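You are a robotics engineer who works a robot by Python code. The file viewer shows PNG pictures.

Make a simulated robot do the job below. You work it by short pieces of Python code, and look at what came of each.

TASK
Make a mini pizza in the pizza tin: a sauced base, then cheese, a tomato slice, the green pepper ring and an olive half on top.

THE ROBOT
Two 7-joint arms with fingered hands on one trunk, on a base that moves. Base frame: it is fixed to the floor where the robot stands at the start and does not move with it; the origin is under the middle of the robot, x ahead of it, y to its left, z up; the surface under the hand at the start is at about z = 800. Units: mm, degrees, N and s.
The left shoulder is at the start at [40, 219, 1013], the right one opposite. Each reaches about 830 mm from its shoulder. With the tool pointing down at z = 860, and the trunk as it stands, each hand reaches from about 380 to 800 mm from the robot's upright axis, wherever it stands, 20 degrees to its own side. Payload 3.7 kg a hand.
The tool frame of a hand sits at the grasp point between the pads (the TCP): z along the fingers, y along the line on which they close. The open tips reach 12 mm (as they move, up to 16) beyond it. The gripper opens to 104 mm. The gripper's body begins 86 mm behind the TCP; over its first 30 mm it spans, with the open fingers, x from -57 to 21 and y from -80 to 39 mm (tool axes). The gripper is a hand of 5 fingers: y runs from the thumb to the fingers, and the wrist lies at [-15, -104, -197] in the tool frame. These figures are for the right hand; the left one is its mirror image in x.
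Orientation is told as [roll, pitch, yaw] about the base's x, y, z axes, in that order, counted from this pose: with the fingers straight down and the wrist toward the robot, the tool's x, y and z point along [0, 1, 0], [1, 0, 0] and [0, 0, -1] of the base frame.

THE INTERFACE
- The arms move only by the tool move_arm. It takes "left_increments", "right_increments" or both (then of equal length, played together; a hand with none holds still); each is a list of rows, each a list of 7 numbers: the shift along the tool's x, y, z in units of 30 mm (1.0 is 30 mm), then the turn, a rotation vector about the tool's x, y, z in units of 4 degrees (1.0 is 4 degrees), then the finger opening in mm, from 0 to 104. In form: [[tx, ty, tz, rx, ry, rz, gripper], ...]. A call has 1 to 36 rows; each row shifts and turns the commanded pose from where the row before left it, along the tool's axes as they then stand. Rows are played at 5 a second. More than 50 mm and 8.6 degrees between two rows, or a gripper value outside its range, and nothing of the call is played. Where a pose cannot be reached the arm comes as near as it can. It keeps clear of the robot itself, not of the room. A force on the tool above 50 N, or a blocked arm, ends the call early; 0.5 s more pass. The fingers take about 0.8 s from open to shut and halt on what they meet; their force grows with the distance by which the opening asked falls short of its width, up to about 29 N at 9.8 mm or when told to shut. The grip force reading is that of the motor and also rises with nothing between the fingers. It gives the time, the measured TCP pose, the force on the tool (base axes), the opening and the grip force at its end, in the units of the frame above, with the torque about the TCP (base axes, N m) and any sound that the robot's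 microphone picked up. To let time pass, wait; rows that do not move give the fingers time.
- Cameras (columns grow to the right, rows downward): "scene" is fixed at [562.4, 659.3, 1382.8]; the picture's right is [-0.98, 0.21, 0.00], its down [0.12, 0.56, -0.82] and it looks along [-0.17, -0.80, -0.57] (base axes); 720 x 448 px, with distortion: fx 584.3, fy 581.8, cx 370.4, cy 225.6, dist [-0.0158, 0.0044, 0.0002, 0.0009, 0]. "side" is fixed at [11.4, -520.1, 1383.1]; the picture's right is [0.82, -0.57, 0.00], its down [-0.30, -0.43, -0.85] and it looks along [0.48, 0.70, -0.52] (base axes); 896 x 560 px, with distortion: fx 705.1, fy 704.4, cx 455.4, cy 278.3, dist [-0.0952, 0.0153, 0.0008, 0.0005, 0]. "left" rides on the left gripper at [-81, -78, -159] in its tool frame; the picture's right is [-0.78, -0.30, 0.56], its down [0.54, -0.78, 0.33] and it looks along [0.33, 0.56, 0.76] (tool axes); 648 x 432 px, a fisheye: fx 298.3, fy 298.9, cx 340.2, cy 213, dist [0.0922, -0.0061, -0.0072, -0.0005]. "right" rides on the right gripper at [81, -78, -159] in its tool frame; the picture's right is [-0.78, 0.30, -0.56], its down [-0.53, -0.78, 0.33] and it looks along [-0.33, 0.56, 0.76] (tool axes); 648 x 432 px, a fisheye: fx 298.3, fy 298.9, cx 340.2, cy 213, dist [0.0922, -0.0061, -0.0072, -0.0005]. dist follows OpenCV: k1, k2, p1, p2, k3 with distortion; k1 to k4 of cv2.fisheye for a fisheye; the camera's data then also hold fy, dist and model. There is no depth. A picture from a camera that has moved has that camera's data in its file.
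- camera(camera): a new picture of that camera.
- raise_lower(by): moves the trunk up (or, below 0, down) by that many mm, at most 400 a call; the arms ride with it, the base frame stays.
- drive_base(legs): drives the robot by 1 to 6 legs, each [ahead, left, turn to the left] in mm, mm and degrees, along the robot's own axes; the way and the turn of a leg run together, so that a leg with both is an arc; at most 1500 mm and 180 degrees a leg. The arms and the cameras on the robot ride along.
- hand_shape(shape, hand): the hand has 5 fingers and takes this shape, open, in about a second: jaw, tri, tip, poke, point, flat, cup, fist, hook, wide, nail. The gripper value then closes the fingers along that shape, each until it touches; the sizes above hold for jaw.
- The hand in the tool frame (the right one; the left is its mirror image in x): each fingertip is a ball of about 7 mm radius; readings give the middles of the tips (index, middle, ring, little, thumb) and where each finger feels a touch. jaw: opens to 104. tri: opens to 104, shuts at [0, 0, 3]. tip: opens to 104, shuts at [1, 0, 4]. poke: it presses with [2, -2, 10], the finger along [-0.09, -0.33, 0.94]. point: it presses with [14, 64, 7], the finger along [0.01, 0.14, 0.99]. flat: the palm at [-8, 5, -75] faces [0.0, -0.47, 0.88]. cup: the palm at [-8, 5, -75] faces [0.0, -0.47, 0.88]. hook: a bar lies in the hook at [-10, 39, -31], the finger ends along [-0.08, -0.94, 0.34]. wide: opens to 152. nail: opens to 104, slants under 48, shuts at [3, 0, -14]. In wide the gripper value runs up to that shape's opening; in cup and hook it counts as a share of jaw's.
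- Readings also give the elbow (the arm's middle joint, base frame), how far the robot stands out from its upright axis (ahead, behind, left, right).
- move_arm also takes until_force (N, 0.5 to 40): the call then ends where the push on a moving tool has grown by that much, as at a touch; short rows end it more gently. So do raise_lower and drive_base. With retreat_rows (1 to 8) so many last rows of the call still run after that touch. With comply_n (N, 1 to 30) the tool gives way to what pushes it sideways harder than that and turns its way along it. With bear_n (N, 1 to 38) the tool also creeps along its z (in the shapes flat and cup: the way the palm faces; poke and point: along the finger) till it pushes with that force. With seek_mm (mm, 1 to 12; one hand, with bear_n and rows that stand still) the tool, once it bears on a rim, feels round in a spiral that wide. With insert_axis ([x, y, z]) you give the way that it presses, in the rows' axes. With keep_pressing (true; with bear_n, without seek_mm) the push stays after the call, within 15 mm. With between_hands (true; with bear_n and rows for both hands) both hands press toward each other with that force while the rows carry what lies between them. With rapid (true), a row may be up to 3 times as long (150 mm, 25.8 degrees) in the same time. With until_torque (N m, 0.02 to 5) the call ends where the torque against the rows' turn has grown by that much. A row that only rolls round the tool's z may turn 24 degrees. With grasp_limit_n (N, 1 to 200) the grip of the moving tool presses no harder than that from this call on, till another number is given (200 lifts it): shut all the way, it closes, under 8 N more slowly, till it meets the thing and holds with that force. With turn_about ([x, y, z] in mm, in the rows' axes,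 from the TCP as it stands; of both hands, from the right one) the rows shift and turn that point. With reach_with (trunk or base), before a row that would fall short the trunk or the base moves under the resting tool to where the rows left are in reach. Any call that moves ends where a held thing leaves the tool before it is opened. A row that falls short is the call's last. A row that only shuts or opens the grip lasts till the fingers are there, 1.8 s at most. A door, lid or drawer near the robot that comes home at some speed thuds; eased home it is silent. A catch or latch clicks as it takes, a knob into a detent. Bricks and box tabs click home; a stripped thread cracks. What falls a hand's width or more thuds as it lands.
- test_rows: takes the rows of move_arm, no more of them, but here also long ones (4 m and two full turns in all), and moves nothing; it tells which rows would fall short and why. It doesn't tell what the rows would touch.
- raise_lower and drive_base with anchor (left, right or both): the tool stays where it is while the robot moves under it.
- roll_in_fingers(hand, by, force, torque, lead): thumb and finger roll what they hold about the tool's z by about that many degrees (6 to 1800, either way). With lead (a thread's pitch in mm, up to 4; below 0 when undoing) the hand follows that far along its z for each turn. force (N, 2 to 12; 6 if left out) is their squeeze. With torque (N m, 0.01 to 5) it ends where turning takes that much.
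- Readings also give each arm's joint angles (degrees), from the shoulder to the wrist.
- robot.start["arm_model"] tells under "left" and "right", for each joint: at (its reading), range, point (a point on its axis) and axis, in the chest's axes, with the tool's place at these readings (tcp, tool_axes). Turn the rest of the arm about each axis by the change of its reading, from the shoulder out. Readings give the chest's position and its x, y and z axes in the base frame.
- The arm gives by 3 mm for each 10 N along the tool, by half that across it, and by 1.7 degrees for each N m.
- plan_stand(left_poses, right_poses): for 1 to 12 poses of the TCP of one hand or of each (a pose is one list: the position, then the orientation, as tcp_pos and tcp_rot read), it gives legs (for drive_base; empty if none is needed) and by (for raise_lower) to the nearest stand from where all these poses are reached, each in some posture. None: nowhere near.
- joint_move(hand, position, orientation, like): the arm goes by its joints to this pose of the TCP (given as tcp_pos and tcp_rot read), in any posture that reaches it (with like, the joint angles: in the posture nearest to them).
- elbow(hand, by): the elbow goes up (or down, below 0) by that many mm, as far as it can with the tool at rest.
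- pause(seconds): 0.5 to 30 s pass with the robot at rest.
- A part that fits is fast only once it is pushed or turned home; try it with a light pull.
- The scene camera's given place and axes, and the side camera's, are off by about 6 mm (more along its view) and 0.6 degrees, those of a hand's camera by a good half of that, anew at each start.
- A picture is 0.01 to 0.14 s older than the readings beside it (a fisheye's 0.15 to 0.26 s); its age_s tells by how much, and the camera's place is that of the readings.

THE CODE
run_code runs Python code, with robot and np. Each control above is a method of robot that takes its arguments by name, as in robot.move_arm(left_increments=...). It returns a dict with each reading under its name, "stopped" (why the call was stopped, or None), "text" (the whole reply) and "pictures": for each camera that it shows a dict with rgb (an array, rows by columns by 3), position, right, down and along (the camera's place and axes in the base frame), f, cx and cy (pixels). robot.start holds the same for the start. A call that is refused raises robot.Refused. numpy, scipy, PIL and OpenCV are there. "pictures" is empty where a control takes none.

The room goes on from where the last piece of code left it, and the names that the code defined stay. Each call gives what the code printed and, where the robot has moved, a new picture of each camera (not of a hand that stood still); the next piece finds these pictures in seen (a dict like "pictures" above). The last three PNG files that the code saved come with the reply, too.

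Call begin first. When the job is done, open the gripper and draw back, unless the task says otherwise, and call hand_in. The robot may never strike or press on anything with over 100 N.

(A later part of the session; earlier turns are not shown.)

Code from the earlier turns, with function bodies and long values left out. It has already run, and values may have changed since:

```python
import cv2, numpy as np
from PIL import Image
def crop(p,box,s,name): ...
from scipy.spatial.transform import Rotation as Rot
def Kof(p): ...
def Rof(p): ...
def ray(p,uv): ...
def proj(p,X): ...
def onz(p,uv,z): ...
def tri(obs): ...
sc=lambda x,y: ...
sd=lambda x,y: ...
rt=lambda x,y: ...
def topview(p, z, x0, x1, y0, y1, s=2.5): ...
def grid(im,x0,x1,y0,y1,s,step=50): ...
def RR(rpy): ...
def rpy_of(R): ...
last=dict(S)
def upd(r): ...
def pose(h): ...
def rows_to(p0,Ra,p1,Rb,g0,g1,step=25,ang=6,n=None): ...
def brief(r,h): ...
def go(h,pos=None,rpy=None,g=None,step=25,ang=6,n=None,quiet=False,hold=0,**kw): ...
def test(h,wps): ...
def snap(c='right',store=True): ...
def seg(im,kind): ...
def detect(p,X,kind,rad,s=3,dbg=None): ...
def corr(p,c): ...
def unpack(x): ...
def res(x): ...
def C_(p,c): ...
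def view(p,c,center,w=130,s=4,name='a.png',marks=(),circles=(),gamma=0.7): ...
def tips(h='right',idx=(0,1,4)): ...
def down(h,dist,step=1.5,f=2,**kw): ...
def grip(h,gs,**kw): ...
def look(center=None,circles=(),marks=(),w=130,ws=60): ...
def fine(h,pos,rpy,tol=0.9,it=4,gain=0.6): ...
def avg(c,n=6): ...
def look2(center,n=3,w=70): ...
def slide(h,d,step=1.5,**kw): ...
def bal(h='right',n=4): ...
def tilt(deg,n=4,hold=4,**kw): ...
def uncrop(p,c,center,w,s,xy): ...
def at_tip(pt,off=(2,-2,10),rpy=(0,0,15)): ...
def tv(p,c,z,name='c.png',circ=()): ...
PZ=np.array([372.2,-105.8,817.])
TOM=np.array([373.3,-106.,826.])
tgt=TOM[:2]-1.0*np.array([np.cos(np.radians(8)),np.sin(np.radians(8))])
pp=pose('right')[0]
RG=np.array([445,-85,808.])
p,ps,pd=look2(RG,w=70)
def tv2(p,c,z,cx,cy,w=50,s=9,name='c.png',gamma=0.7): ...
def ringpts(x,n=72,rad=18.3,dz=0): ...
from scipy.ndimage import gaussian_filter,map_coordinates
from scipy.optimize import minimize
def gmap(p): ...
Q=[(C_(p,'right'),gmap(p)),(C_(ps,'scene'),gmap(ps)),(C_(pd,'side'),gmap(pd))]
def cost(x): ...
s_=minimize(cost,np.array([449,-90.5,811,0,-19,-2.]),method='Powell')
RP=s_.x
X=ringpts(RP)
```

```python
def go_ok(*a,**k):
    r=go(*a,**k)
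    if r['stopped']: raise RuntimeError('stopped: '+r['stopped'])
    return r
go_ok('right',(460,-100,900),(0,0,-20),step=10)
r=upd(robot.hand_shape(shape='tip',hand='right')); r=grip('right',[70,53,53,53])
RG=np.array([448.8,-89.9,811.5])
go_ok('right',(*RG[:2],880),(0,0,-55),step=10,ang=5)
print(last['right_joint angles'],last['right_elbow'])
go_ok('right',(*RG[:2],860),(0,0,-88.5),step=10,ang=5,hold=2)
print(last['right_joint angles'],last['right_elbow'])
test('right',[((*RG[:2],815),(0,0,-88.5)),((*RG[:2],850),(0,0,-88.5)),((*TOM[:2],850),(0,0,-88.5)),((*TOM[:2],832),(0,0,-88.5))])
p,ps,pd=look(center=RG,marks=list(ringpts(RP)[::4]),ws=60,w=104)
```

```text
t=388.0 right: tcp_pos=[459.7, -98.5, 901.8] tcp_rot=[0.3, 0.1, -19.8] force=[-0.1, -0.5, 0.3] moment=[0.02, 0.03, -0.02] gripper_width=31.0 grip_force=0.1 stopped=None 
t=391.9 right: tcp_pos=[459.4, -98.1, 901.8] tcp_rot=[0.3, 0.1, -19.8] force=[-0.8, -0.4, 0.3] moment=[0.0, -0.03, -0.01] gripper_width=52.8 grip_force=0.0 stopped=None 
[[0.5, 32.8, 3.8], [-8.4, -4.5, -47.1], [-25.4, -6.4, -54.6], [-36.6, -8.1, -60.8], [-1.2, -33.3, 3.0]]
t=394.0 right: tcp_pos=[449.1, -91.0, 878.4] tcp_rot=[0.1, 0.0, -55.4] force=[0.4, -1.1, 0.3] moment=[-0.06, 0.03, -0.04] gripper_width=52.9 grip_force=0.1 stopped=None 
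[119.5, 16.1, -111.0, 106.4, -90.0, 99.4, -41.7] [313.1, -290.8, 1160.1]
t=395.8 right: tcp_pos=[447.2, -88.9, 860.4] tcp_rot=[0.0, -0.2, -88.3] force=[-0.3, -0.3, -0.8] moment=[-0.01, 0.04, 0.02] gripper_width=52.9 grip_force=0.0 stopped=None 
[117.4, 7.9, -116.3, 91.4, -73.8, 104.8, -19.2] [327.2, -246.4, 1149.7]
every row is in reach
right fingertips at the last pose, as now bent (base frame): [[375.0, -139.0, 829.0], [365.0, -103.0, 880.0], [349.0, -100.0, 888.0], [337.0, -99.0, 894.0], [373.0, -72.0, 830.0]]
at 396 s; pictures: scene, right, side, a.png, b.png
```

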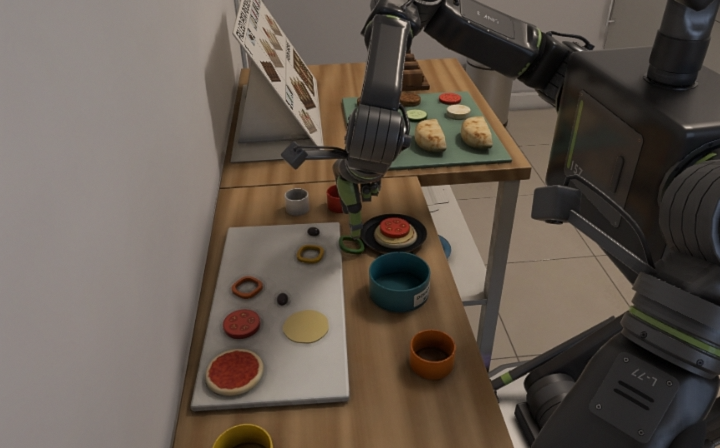

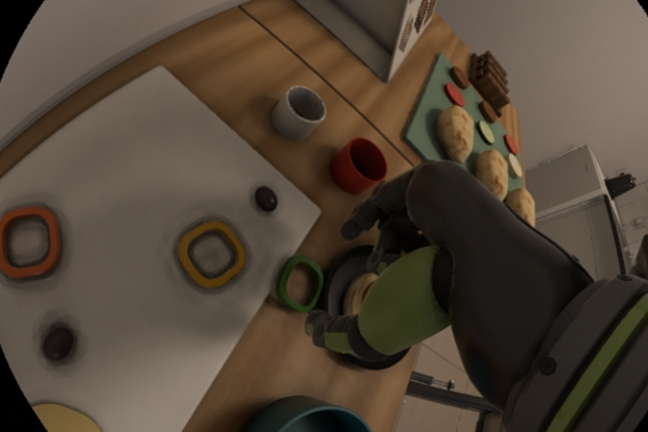

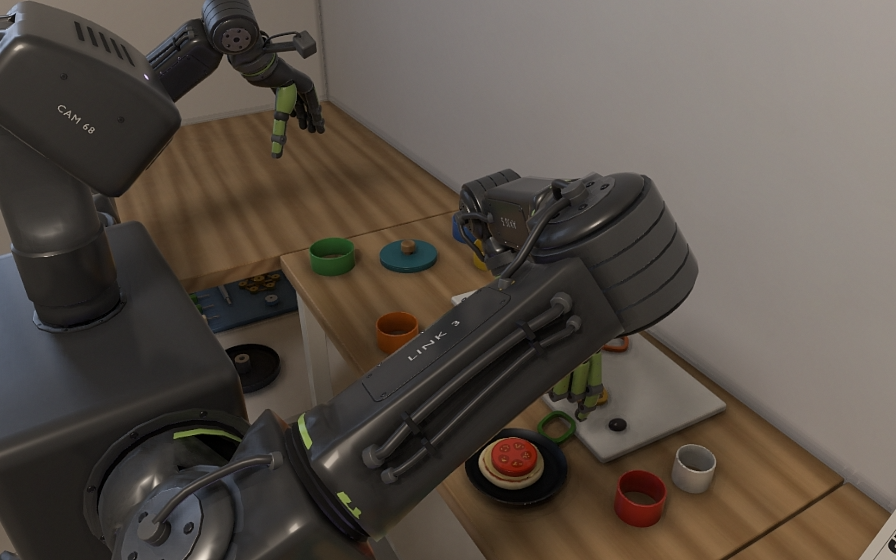

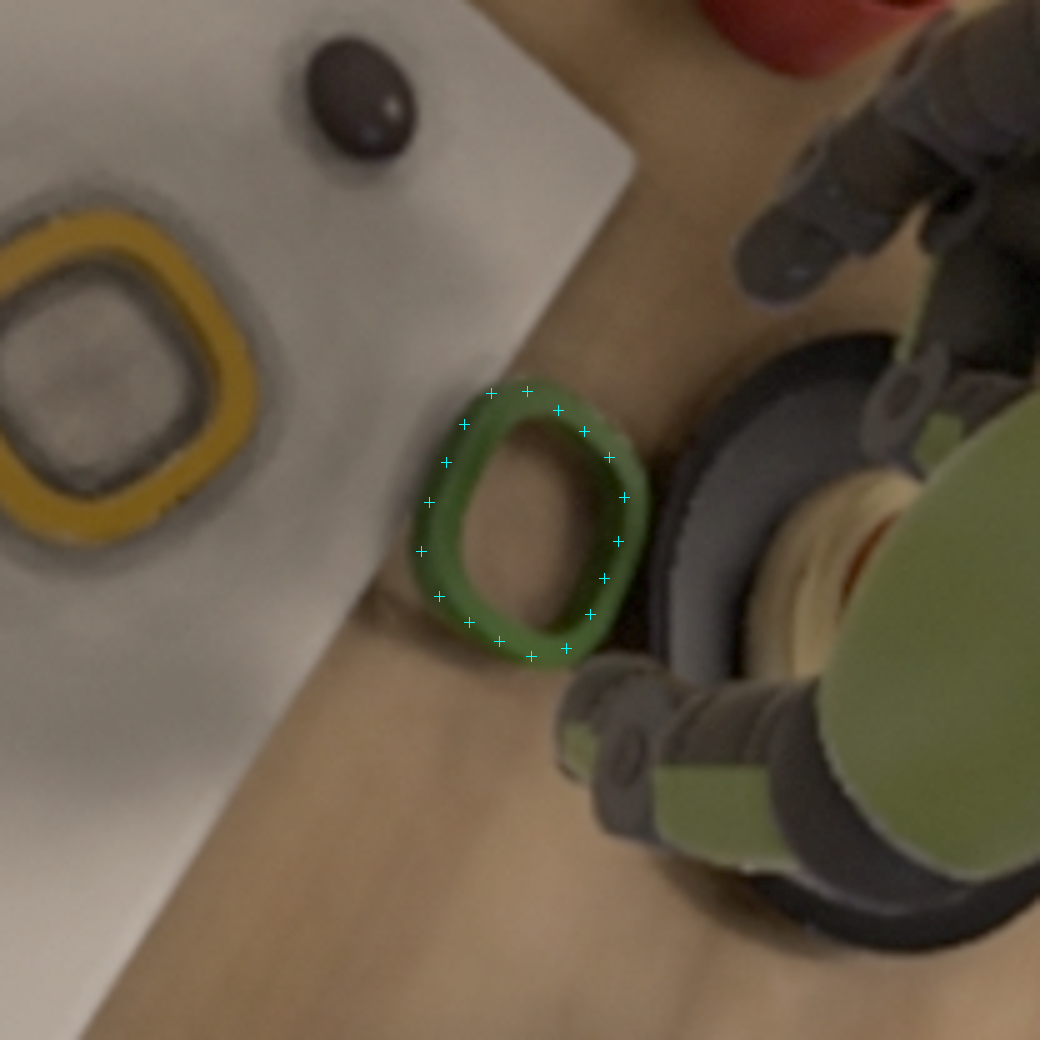

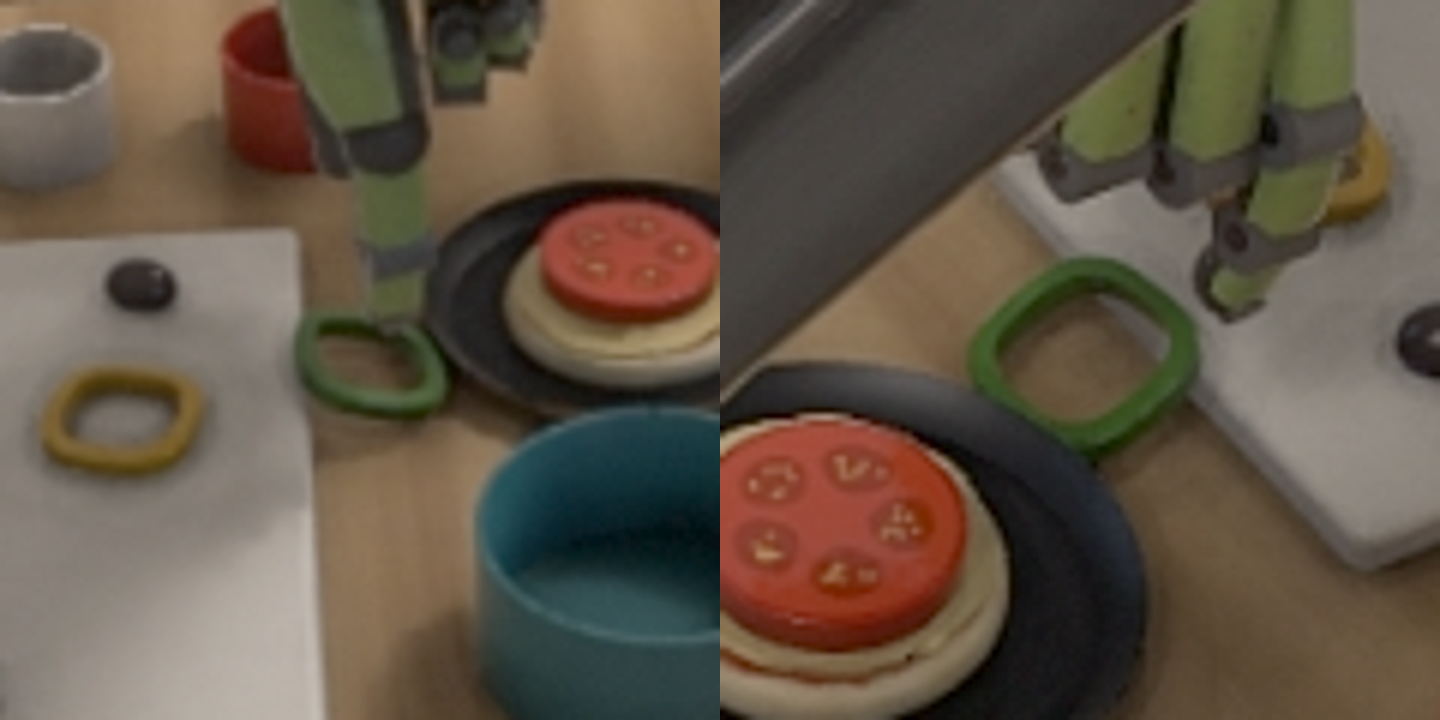

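```python
go_ok('right',(449.2,-89.9,832),(0,0,-88.5),step=5,hold=2)
fine('right',(449.2,-89.9,828),(0,0,-88.5))
r=down('right',pose('right')[0][2]-816.5,step=1,f=2.5)
fine('right',(449.2,-89.9,815),(0,0,-88.5),it=2,tol=1.2)
r=upd(robot.pause(seconds=0.5)); brief(r,'right'); print(np.round(tips(idx=(0,4)),1))
p,ps,pd=look(center=RG,marks=tips(idx=(0,4)),ws=45,w=87)
```

```text
t=398.0 right: tcp_pos=[450.8, -89.5, 832.1] tcp_rot=[0.0, 0.3, -88.2] force=[0.6, 1.0, -0.9] moment=[0.01, -0.02, 0.01] gripper_width=52.9 grip_force=0.1 stopped=None 
fine [449.6, -90.1, 828.7] [-0.3, -0.2, -88.4]
t=402.4 right: tcp_pos=[448.0, -89.8, 817.1] tcp_rot=[-0.3, -0.2, -88.4] force=[-1.1, -0.2, 0.0] moment=[0.02, 0.03, 0.0] gripper_width=52.9 grip_force=0.0 stopped=None 
fine [448.8, -90.8, 816.3] [0.3, 0.1, -88.4]
t=404.4 right: tcp_pos=[448.7, -90.5, 816.0] tcp_rot=[0.3, 0.1, -88.4] force=[-0.5, -0.3, -1.4] moment=[-0.01, 0.02, -0.02] gripper_width=52.9 grip_force=0.0 stopped=None 
[[ 450.1 -123.3  812.1]
 [ 446.6  -57.2  813.1]]
at 405 s; pictures: scene, right, side, a.png, b.png
```

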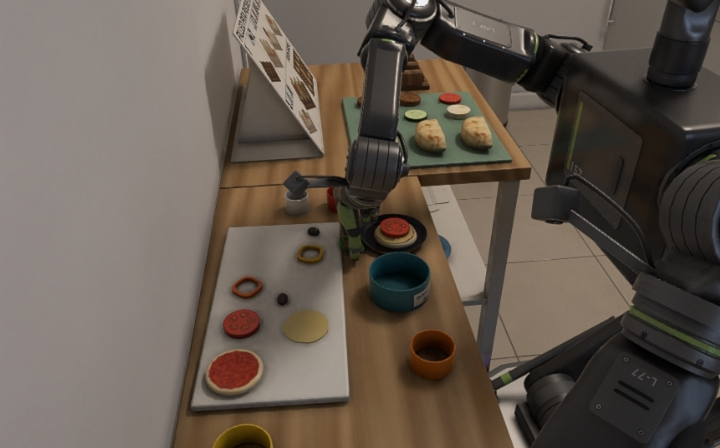

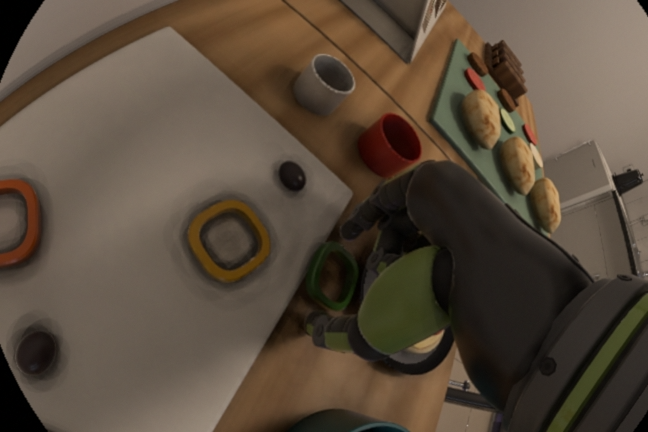

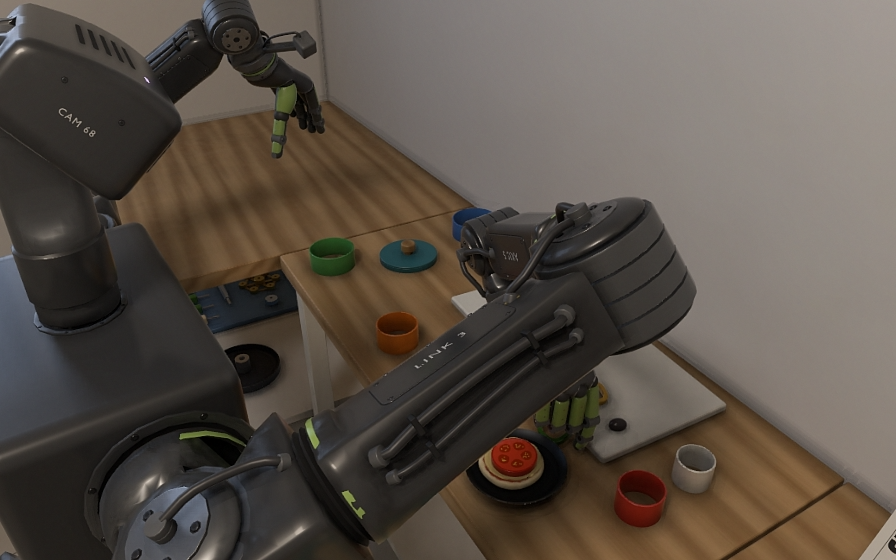

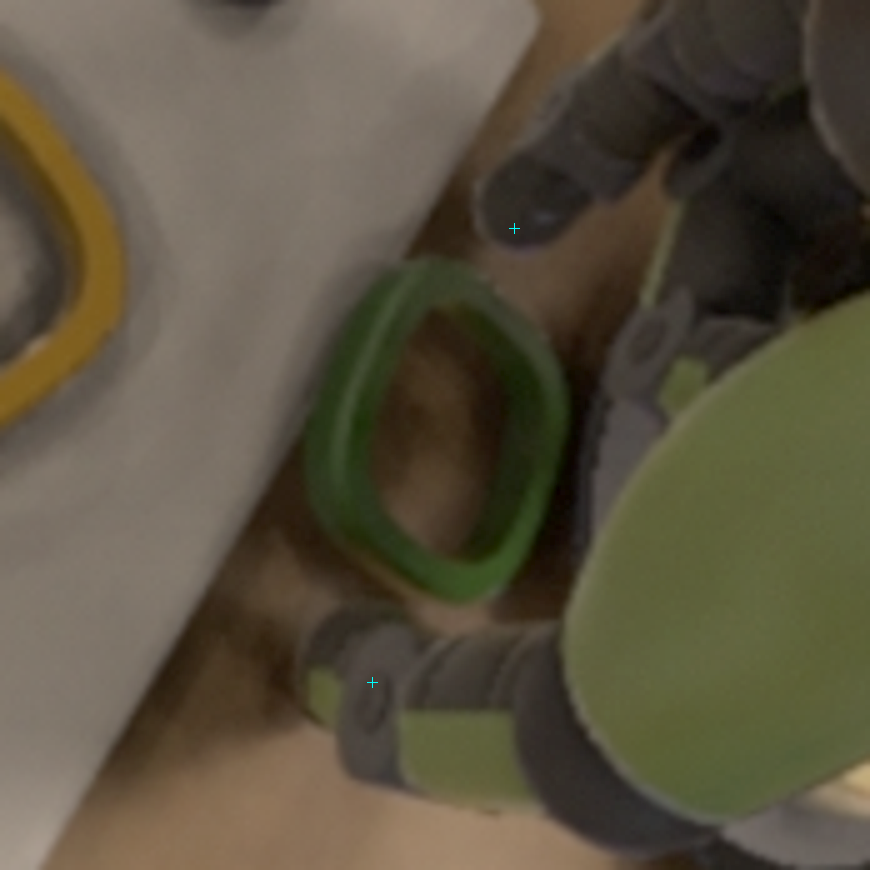

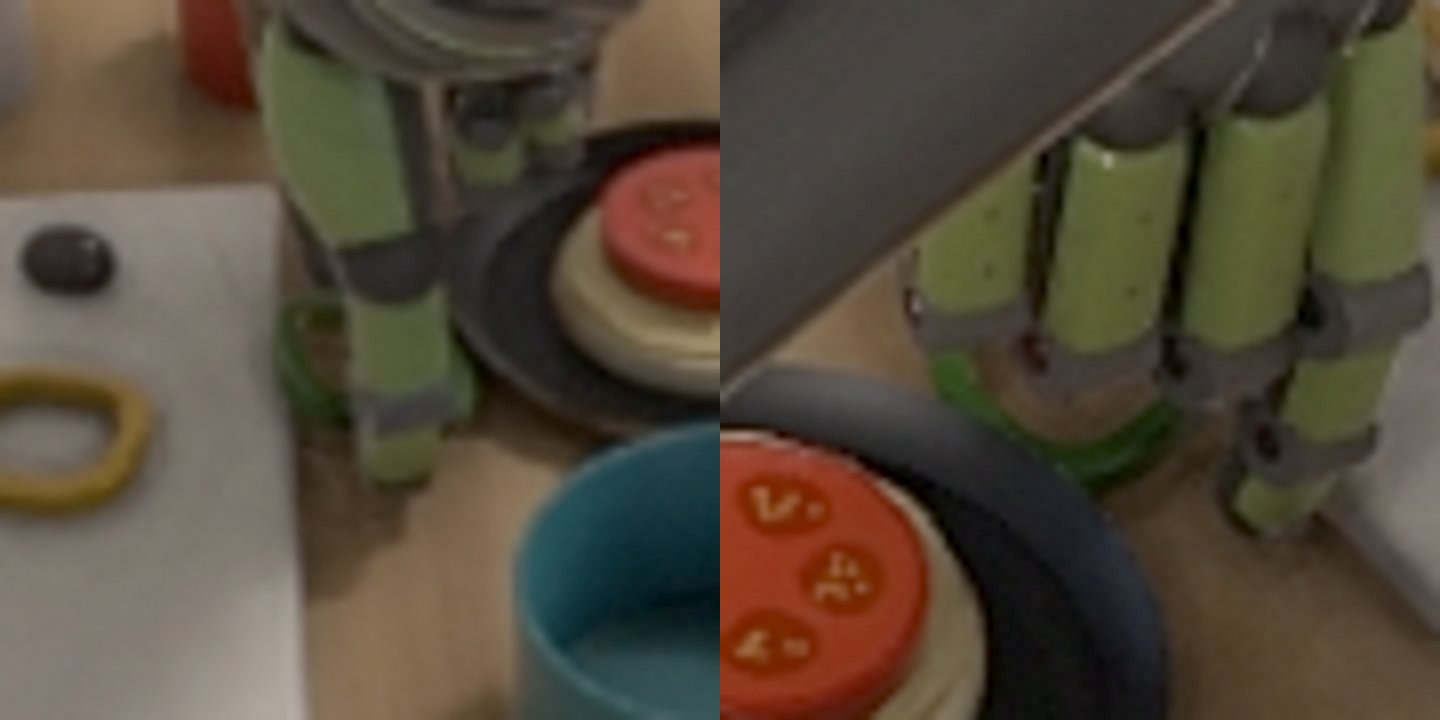

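```python
r=slide('right',(0.4,0.4,-1.2),step=0.6)
r=grip('right',[49,45,41,37,34,31,31,31],grasp_limit_n=3.5)
r=down('right',-12,step=2,f=0); print(r['right_fingertips'])
pp=pose('right')[0]
p,ps,pd=look(center=pp,ws=45,w=87)
r=upd(robot.pause(seconds=0.5)); brief(r,'right'); print(r['right_fingertips'])
```

```text
t=405.8 right: tcp_pos=[449.2, -89.8, 813.4] tcp_rot=[0.3, 0.1, -88.4] force=[0.7, 0.2, -0.4] moment=[-0.01, 0.02, -0.01] gripper_width=52.9 grip_force=0.0 stopped=None 
t=407.8 right: tcp_pos=[449.2, -89.8, 813.4] tcp_rot=[0.3, 0.1, -88.4] force=[-1.1, -1.6, 0.5] moment=[0.01, -0.01, -0.02] gripper_width=39.1 grip_force=3.2 stopped=None {'right_touch': [[-0.2, 19.5, 4.1], None, None, None, [0.3, -21.0, 2.6]]}
[[-0.2, 25.4, 3.8], [-8.5, -3.3, -53.9], [-24.7, -5.7, -61.2], [-36.7, -7.7, -67.7], [0.0, -26.9, 2.8]]
t=409.3 right: tcp_pos=[447.0, -90.5, 826.7] tcp_rot=[0.3, 0.1, -88.4] force=[-0.1, 0.1, -0.4] moment=[-0.01, 0.04, 0.02] gripper_width=39.1 grip_force=3.6 stopped=None {'right_touch': [[0.0, 19.7, 4.4], None, None, None, [-0.5, -20.3, 3.3]]}
[[-0.2, 25.4, 3.8], [-8.5, -3.3, -53.9], [-24.7, -5.7, -61.2], [-36.7, -7.7, -67.7], [0.0, -26.9, 2.8]]
t=410.3 right: tcp_pos=[448.3, -89.8, 827.3] tcp_rot=[0.3, 0.1, -88.4] force=[-0.6, 0.5, -0.5] moment=[0.01, 0.01, 0.01] gripper_width=39.1 grip_force=3.7 stopped=None {'right_touch': [[0.2, 19.6, 4.3], None, None, None, [-0.2, -19.0, 3.2]]}
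[[-0.2, 25.4, 3.8], [-8.5, -3.3, -53.9], [-24.7, -5.7, -61.2], [-36.7, -7.7, -67.7], [0.0, -26.9, 2.8]]
at 410 s; pictures: scene, right, side, a.png, b.png
```

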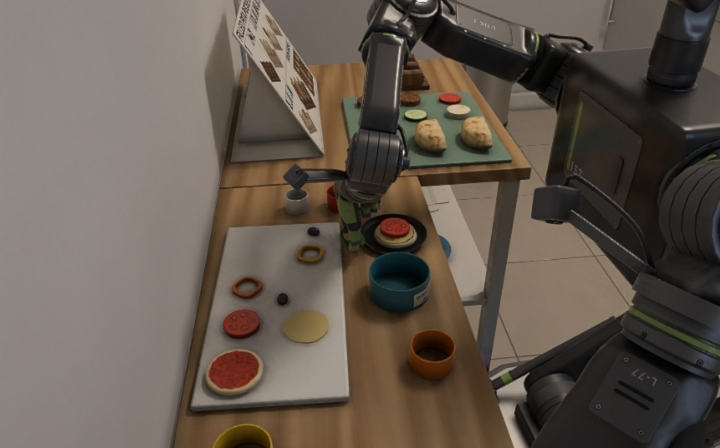

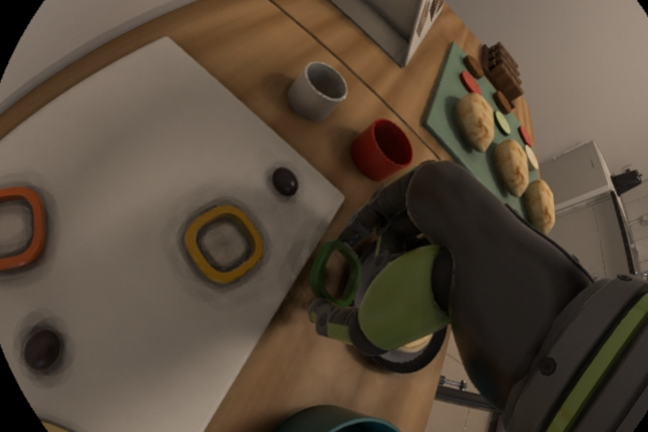

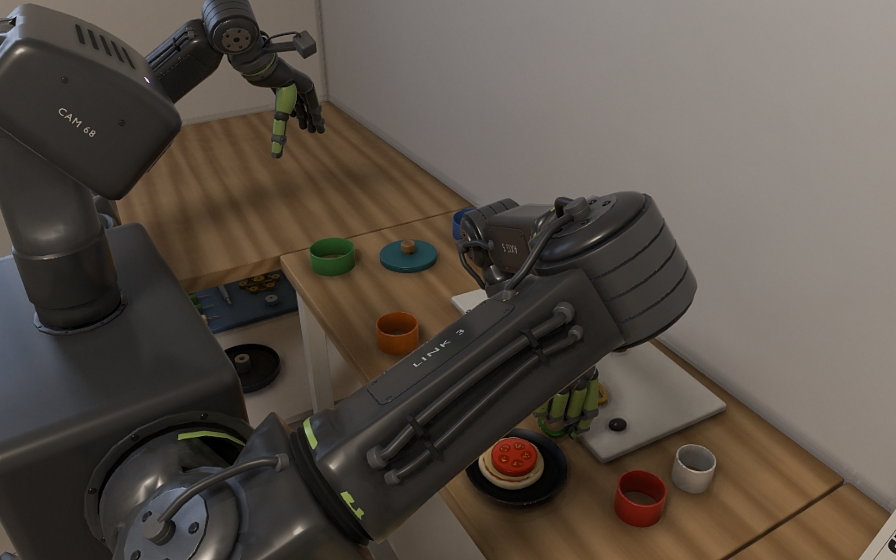

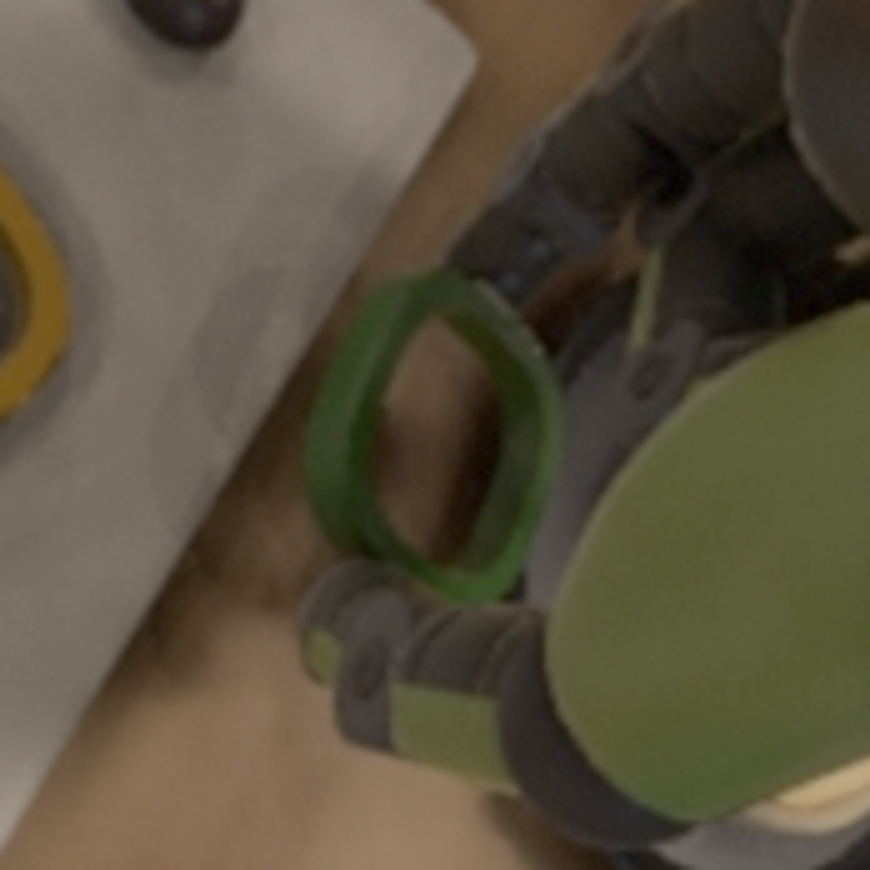

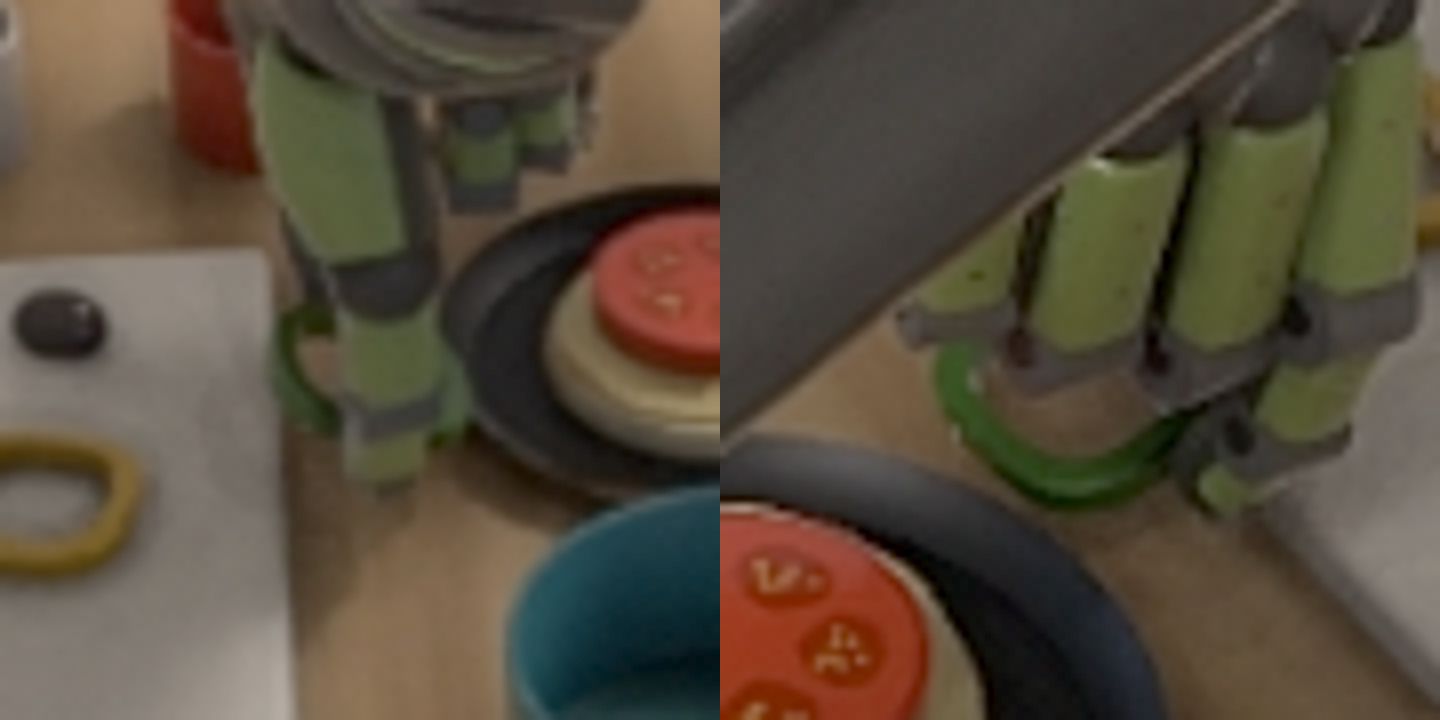

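```python
RPY=(-16,0,-88.5)
test('right',[((449,-90,850),(0,0,-88.5)),((*TOM[:2],850),RPY),((*TOM[:2],832),RPY)])
go_ok('right',(447,-90,850),(-4,0,-88.5),step=5)
go_ok('right',(TOM[0]+0.5,TOM[1],849),RPY,step=8,ang=3)
go_ok('right',(TOM[0]+0.5,TOM[1],841),RPY,step=3,hold=1)
pp=pose('right')[0]
p,ps,pd=look(center=pp,ws=45,w=87,circles=[(TOM,25)])
Q=[(C_(p,'right'),gmap(p)),(C_(ps,'scene'),gmap(ps)),(C_(pd,'side'),gmap(pd))]
s_=minimize(cost,np.r_[pp-[0,0,1],0,0,1.5],method='Nelder-Mead',options=dict(initial_simplex=np.r_[pp-[0,0,1],0,0,1.5]+np.vstack([np.zeros(6),np.diag([2,2,2,5,5,5])]))); print(s_.x.round(1),s_.fun)
```

```text
every row is in reach
right fingertips at the last pose, as now bent (base frame): [[373.0, -131.0, 827.0], [380.0, -103.0, 885.0], [366.0, -100.0, 897.0], [356.0, -99.0, 906.0], [372.0, -79.0, 828.0]]
t=412.3 right: tcp_pos=[447.4, -90.4, 850.0] tcp_rot=[-3.9, 0.0, -88.6] force=[1.1, 0.7, 0.9] moment=[0.0, -0.02, 0.0] gripper_width=34.7 grip_force=3.8 stopped=None {'right_touch': [[-0.3, 19.2, 3.8], None, None, None, [-0.7, -20.2, 2.3]]}
t=414.8 right: tcp_pos=[373.5, -106.2, 847.9] tcp_rot=[-16.4, 0.0, -88.5] force=[-0.2, -0.6, 0.2] moment=[-0.02, 0.0, 0.03] gripper_width=36.2 grip_force=3.1 stopped=None {'right_touch': [[0.6, 20.6, 4.1], None, None, None, [0.6, -19.4, 2.8]]}
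t=416.1 right: tcp_pos=[373.2, -104.8, 839.7] tcp_rot=[-16.1, 0.0, -88.5] force=[0.7, 0.5, -0.2] moment=[-0.01, -0.03, 0.02] gripper_width=35.5 grip_force=3.1 stopped=None {'right_touch': [[0.0, 19.6, 4.4], None, None, None, [0.1, -21.2, 2.7]]}
[ 3.711e+02 -1.066e+02  8.404e+02  7.000e-01 -1.100e+00  9.900e+00] -0.42900928703630437
at 417 s; pictures: scene, right, side, a.png, b.png
```

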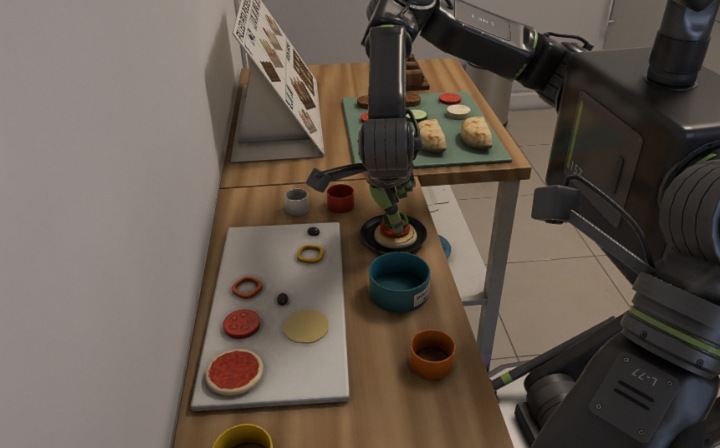

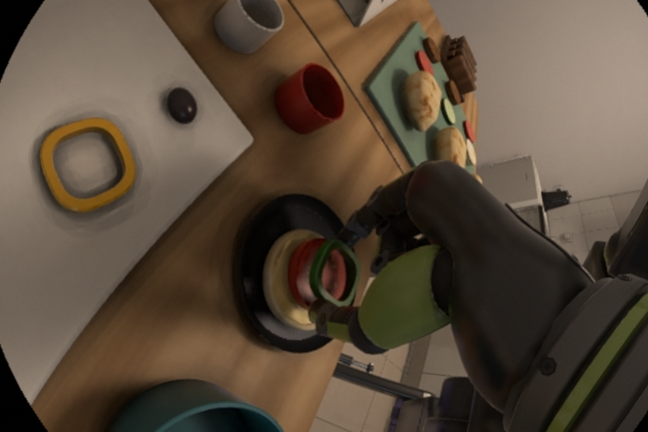

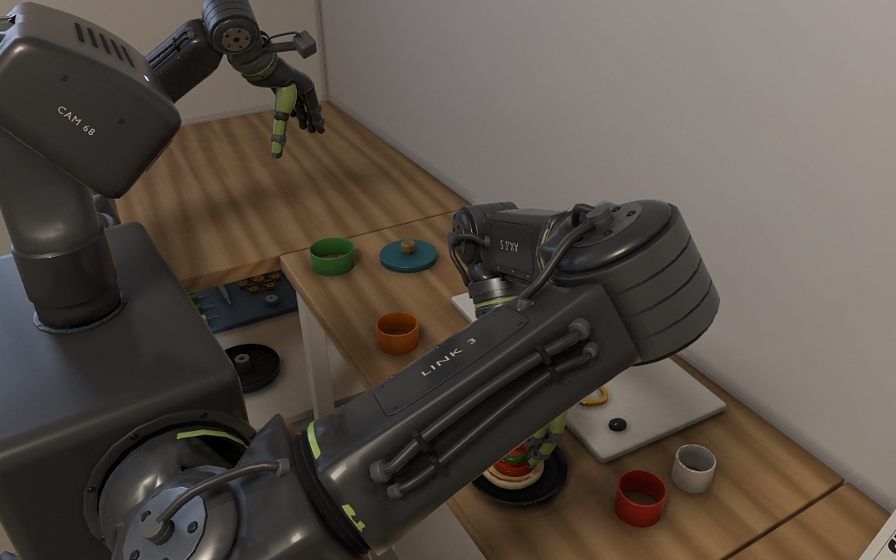

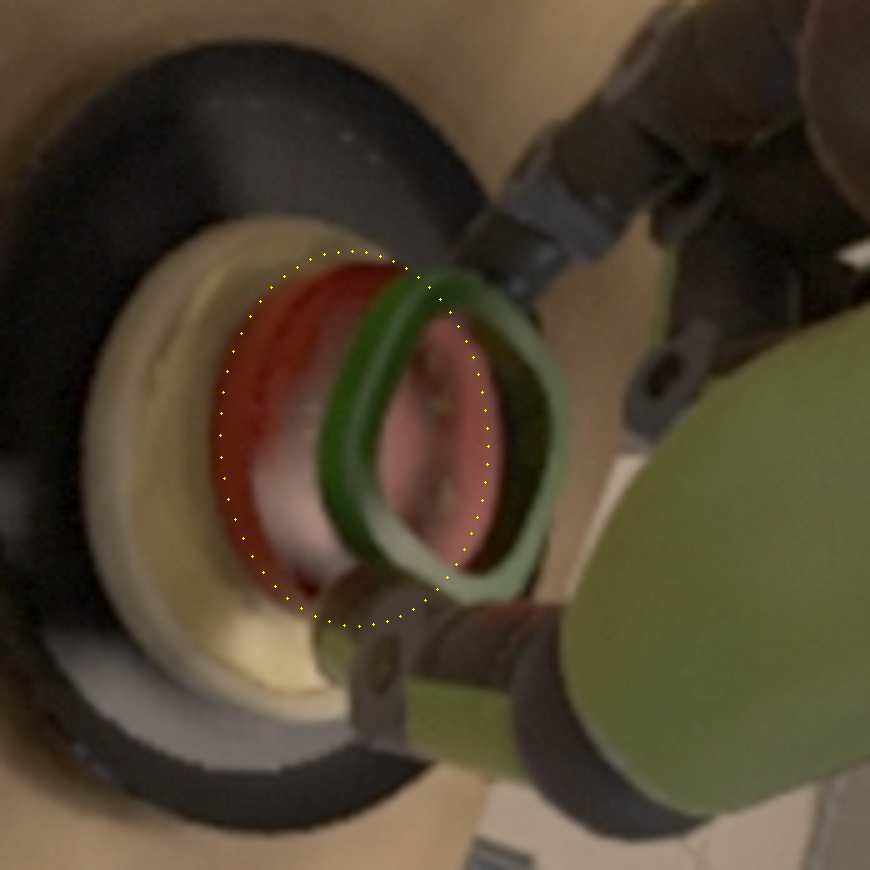

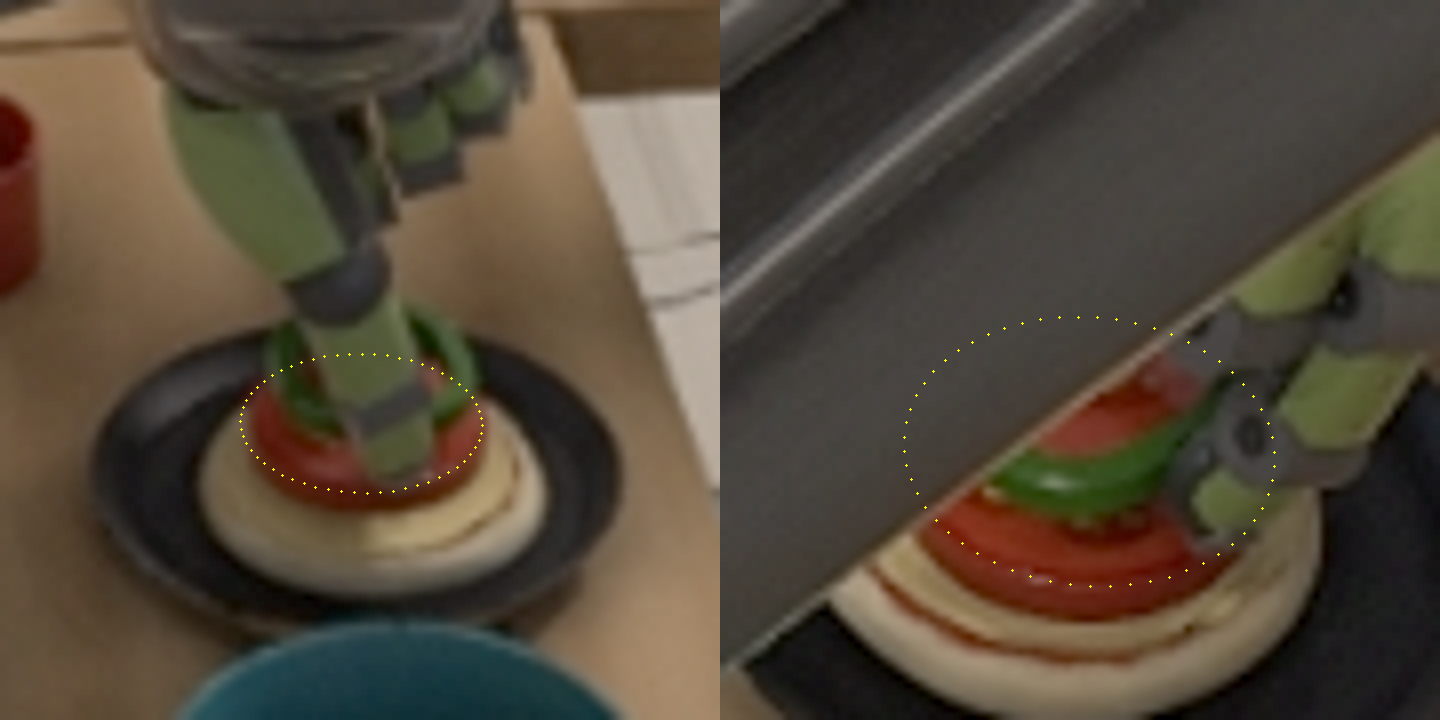

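```python
r=slide('right',(1.3,0.3,-1),step=0.6)
r=down('right',7,step=0.5,f=1.2)
r=upd(robot.pause(seconds=0.5)); brief(r,'right')
pp=pose('right')[0]
p,ps,pd=look(center=pp,ws=45,w=87)
```

```text
t=417.4 right: tcp_pos=[375.1, -106.0, 840.8] tcp_rot=[-16.1, 0.1, -88.6] force=[0.4, -0.3, -0.1] moment=[0.0, 0.0, 0.0] gripper_width=35.7 grip_force=3.5 stopped=None {'right_touch': [[-0.4, 19.1, 3.9], None, None, None, [-0.4, -21.0, 3.8]]}
t=420.9 right: tcp_pos=[374.9, -104.4, 833.0] tcp_rot=[-16.1, 0.0, -88.5] force=[0.5, 1.0, 1.6] moment=[-0.04, -0.03, -0.01] gripper_width=35.7 grip_force=3.7 stopped=stopped in row 14 (right hand): the force on the tool changed by as much as was asked; the commanded pose now lies on the row's line, as far along as the tool got {'right_touch': [[0.7, 21.2, 6.2], None, None, None, [0.0, -21.5, 3.5]]}
t=421.4 right: tcp_pos=[374.9, -104.4, 833.0] tcp_rot=[-16.1, 0.0, -88.5] force=[0.4, -0.4, 1.3] moment=[0.02, -0.01, -0.01] gripper_width=35.7 grip_force=3.5 stopped=None {'right_touch': [[2.2, 20.8, 5.3], None, None, None, [0.0, -21.2, 3.9]]}
at 422 s; pictures: scene, right, side, a.png, b.png
```

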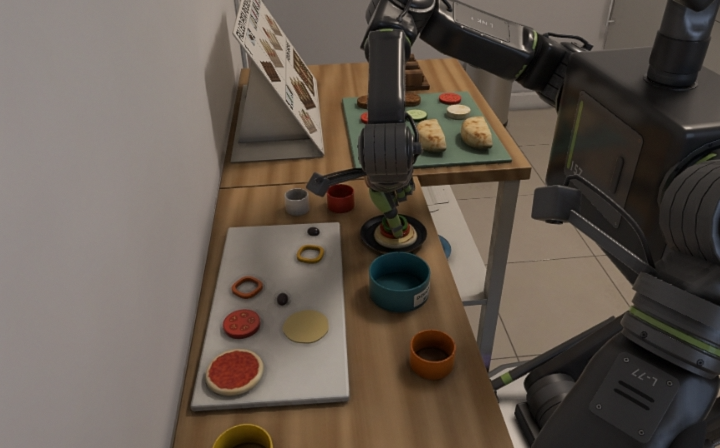

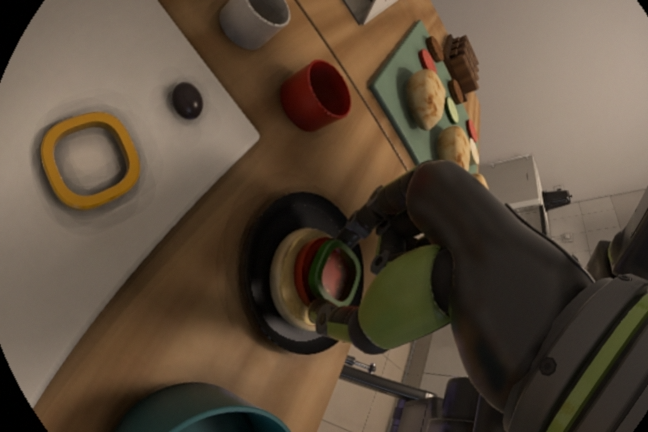

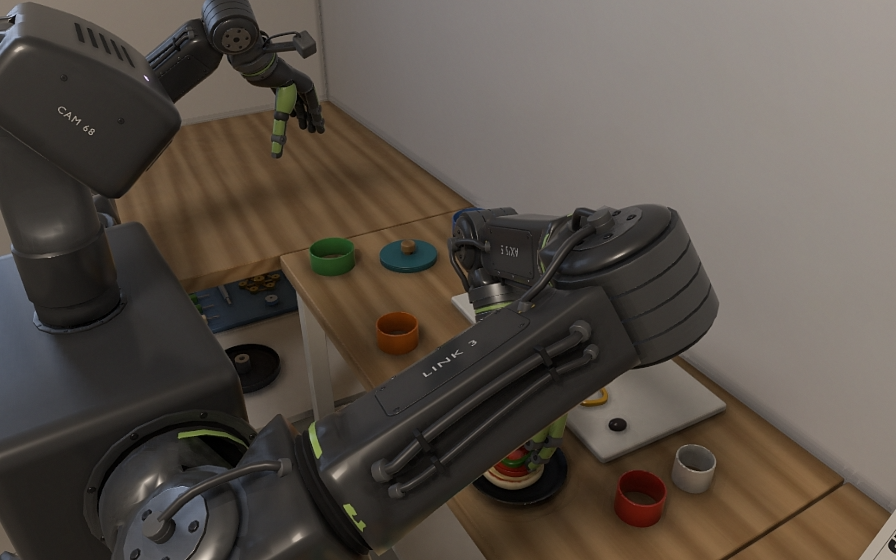

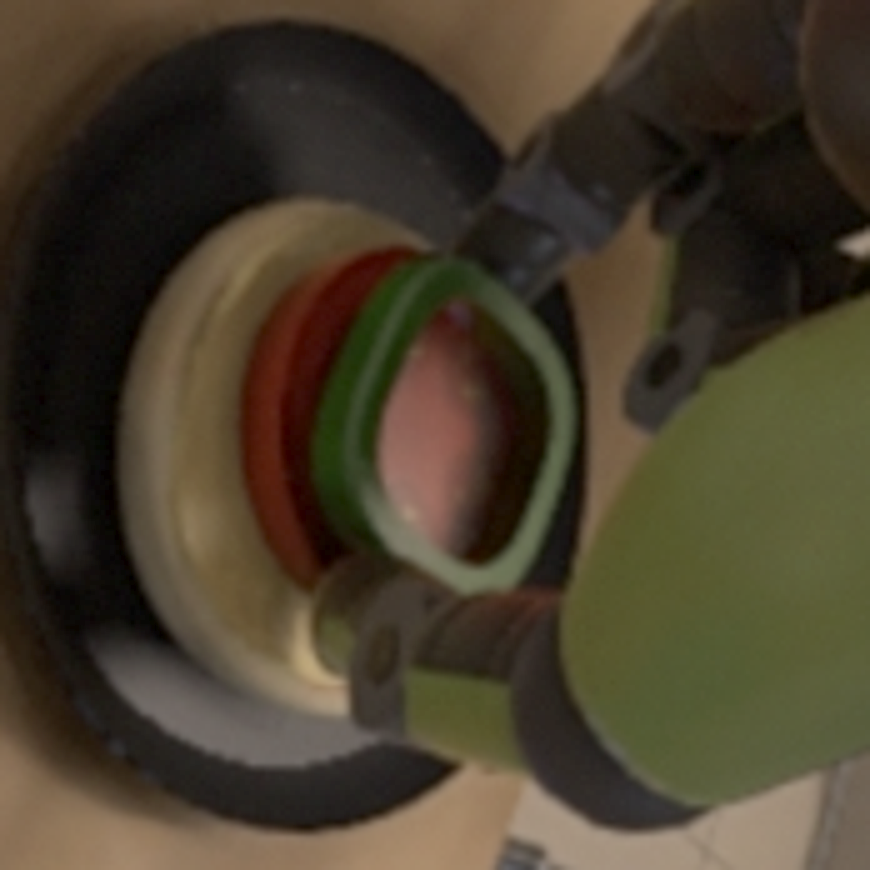

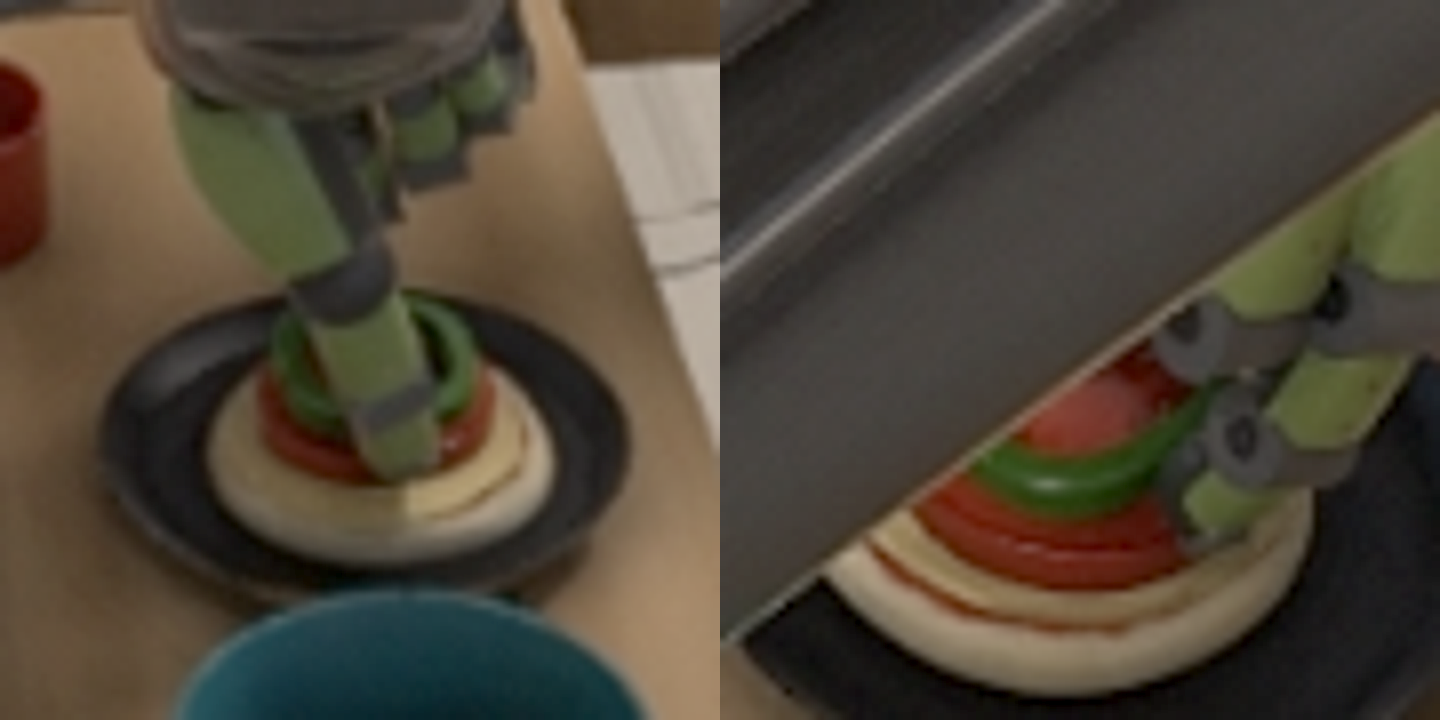

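```python
r=down('right',-1.2,step=0.6,f=0)
r=grip('right',[38,41,44,47,50,53,53])
r=down('right',-22,step=2.5,f=0)
go_ok('right',(400,-110,885),(0,0,-60),step=8,ang=4)
go_ok('right',(440,-160,890),(0,0,0),step=10,ang=5,hold=2)
p,ps,pd=look2(PZ+[0,0,10],w=70); tv(p,'right',828,circ=[(TOM[:2],25)])
Q=[(C_(p,'right'),gmap(p)),(C_(ps,'scene'),gmap(ps)),(C_(pd,'side'),gmap(pd))]
x0=np.r_[TOM+[0,0,4],0,0,5]
s_=minimize(cost,x0,method='Nelder-Mead',options=dict(initial_simplex=x0+np.vstack([np.zeros(6),np.diag([2,2,2,5,5,5])]))); print(s_.x.round(1),s_.fun)
```

```text
t=422.5 right: tcp_pos=[374.0, -104.7, 834.9] tcp_rot=[-16.1, 0.0, -88.5] force=[0.4, 0.5, -0.3] moment=[0.05, -0.01, 0.02] gripper_width=35.7 grip_force=3.4 stopped=None {'right_touch': [[1.0, 20.0, 3.6], None, None, None, [-0.2, -20.9, 3.4]]}
t=425.1 right: tcp_pos=[374.1, -104.7, 834.9] tcp_rot=[-16.1, 0.1, -88.5] force=[-0.1, 0.0, 0.0] moment=[-0.06, -0.01, 0.0] gripper_width=52.3 grip_force=0.0 stopped=None 
[[-0.4, 32.8, 4.2], [-9.1, -4.0, -47.0], [-24.8, -8.5, -56.0], [-37.3, -7.9, -61.7], [-0.7, -33.8, 3.6]]
t=427.2 right: tcp_pos=[374.9, -106.0, 858.1] tcp_rot=[-16.1, 0.1, -88.6] force=[-0.2, 0.6, -0.5] moment=[-0.01, -0.02, -0.02] gripper_width=52.3 grip_force=0.0 stopped=None 
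t=430.0 right: tcp_pos=[399.8, -110.4, 883.4] tcp_rot=[0.0, -0.3, -60.1] force=[0.6, 0.0, -0.5] moment=[0.02, 0.01, -0.01] gripper_width=52.3 grip_force=0.0 stopped=None 
t=433.2 right: tcp_pos=[440.0, -157.0, 890.3] tcp_rot=[0.3, -0.3, 0.4] force=[-1.2, -0.5, 0.1] moment=[-0.02, 0.0, 0.0] gripper_width=52.3 grip_force=0.0 stopped=None 
[ 3.734e+02 -1.047e+02  8.329e+02 -8.000e-01 -1.200e+00 -1.500e+00] -0.5624593038717842
at 434 s; pictures: scene, right, side, a.png, b.png, c.png
```

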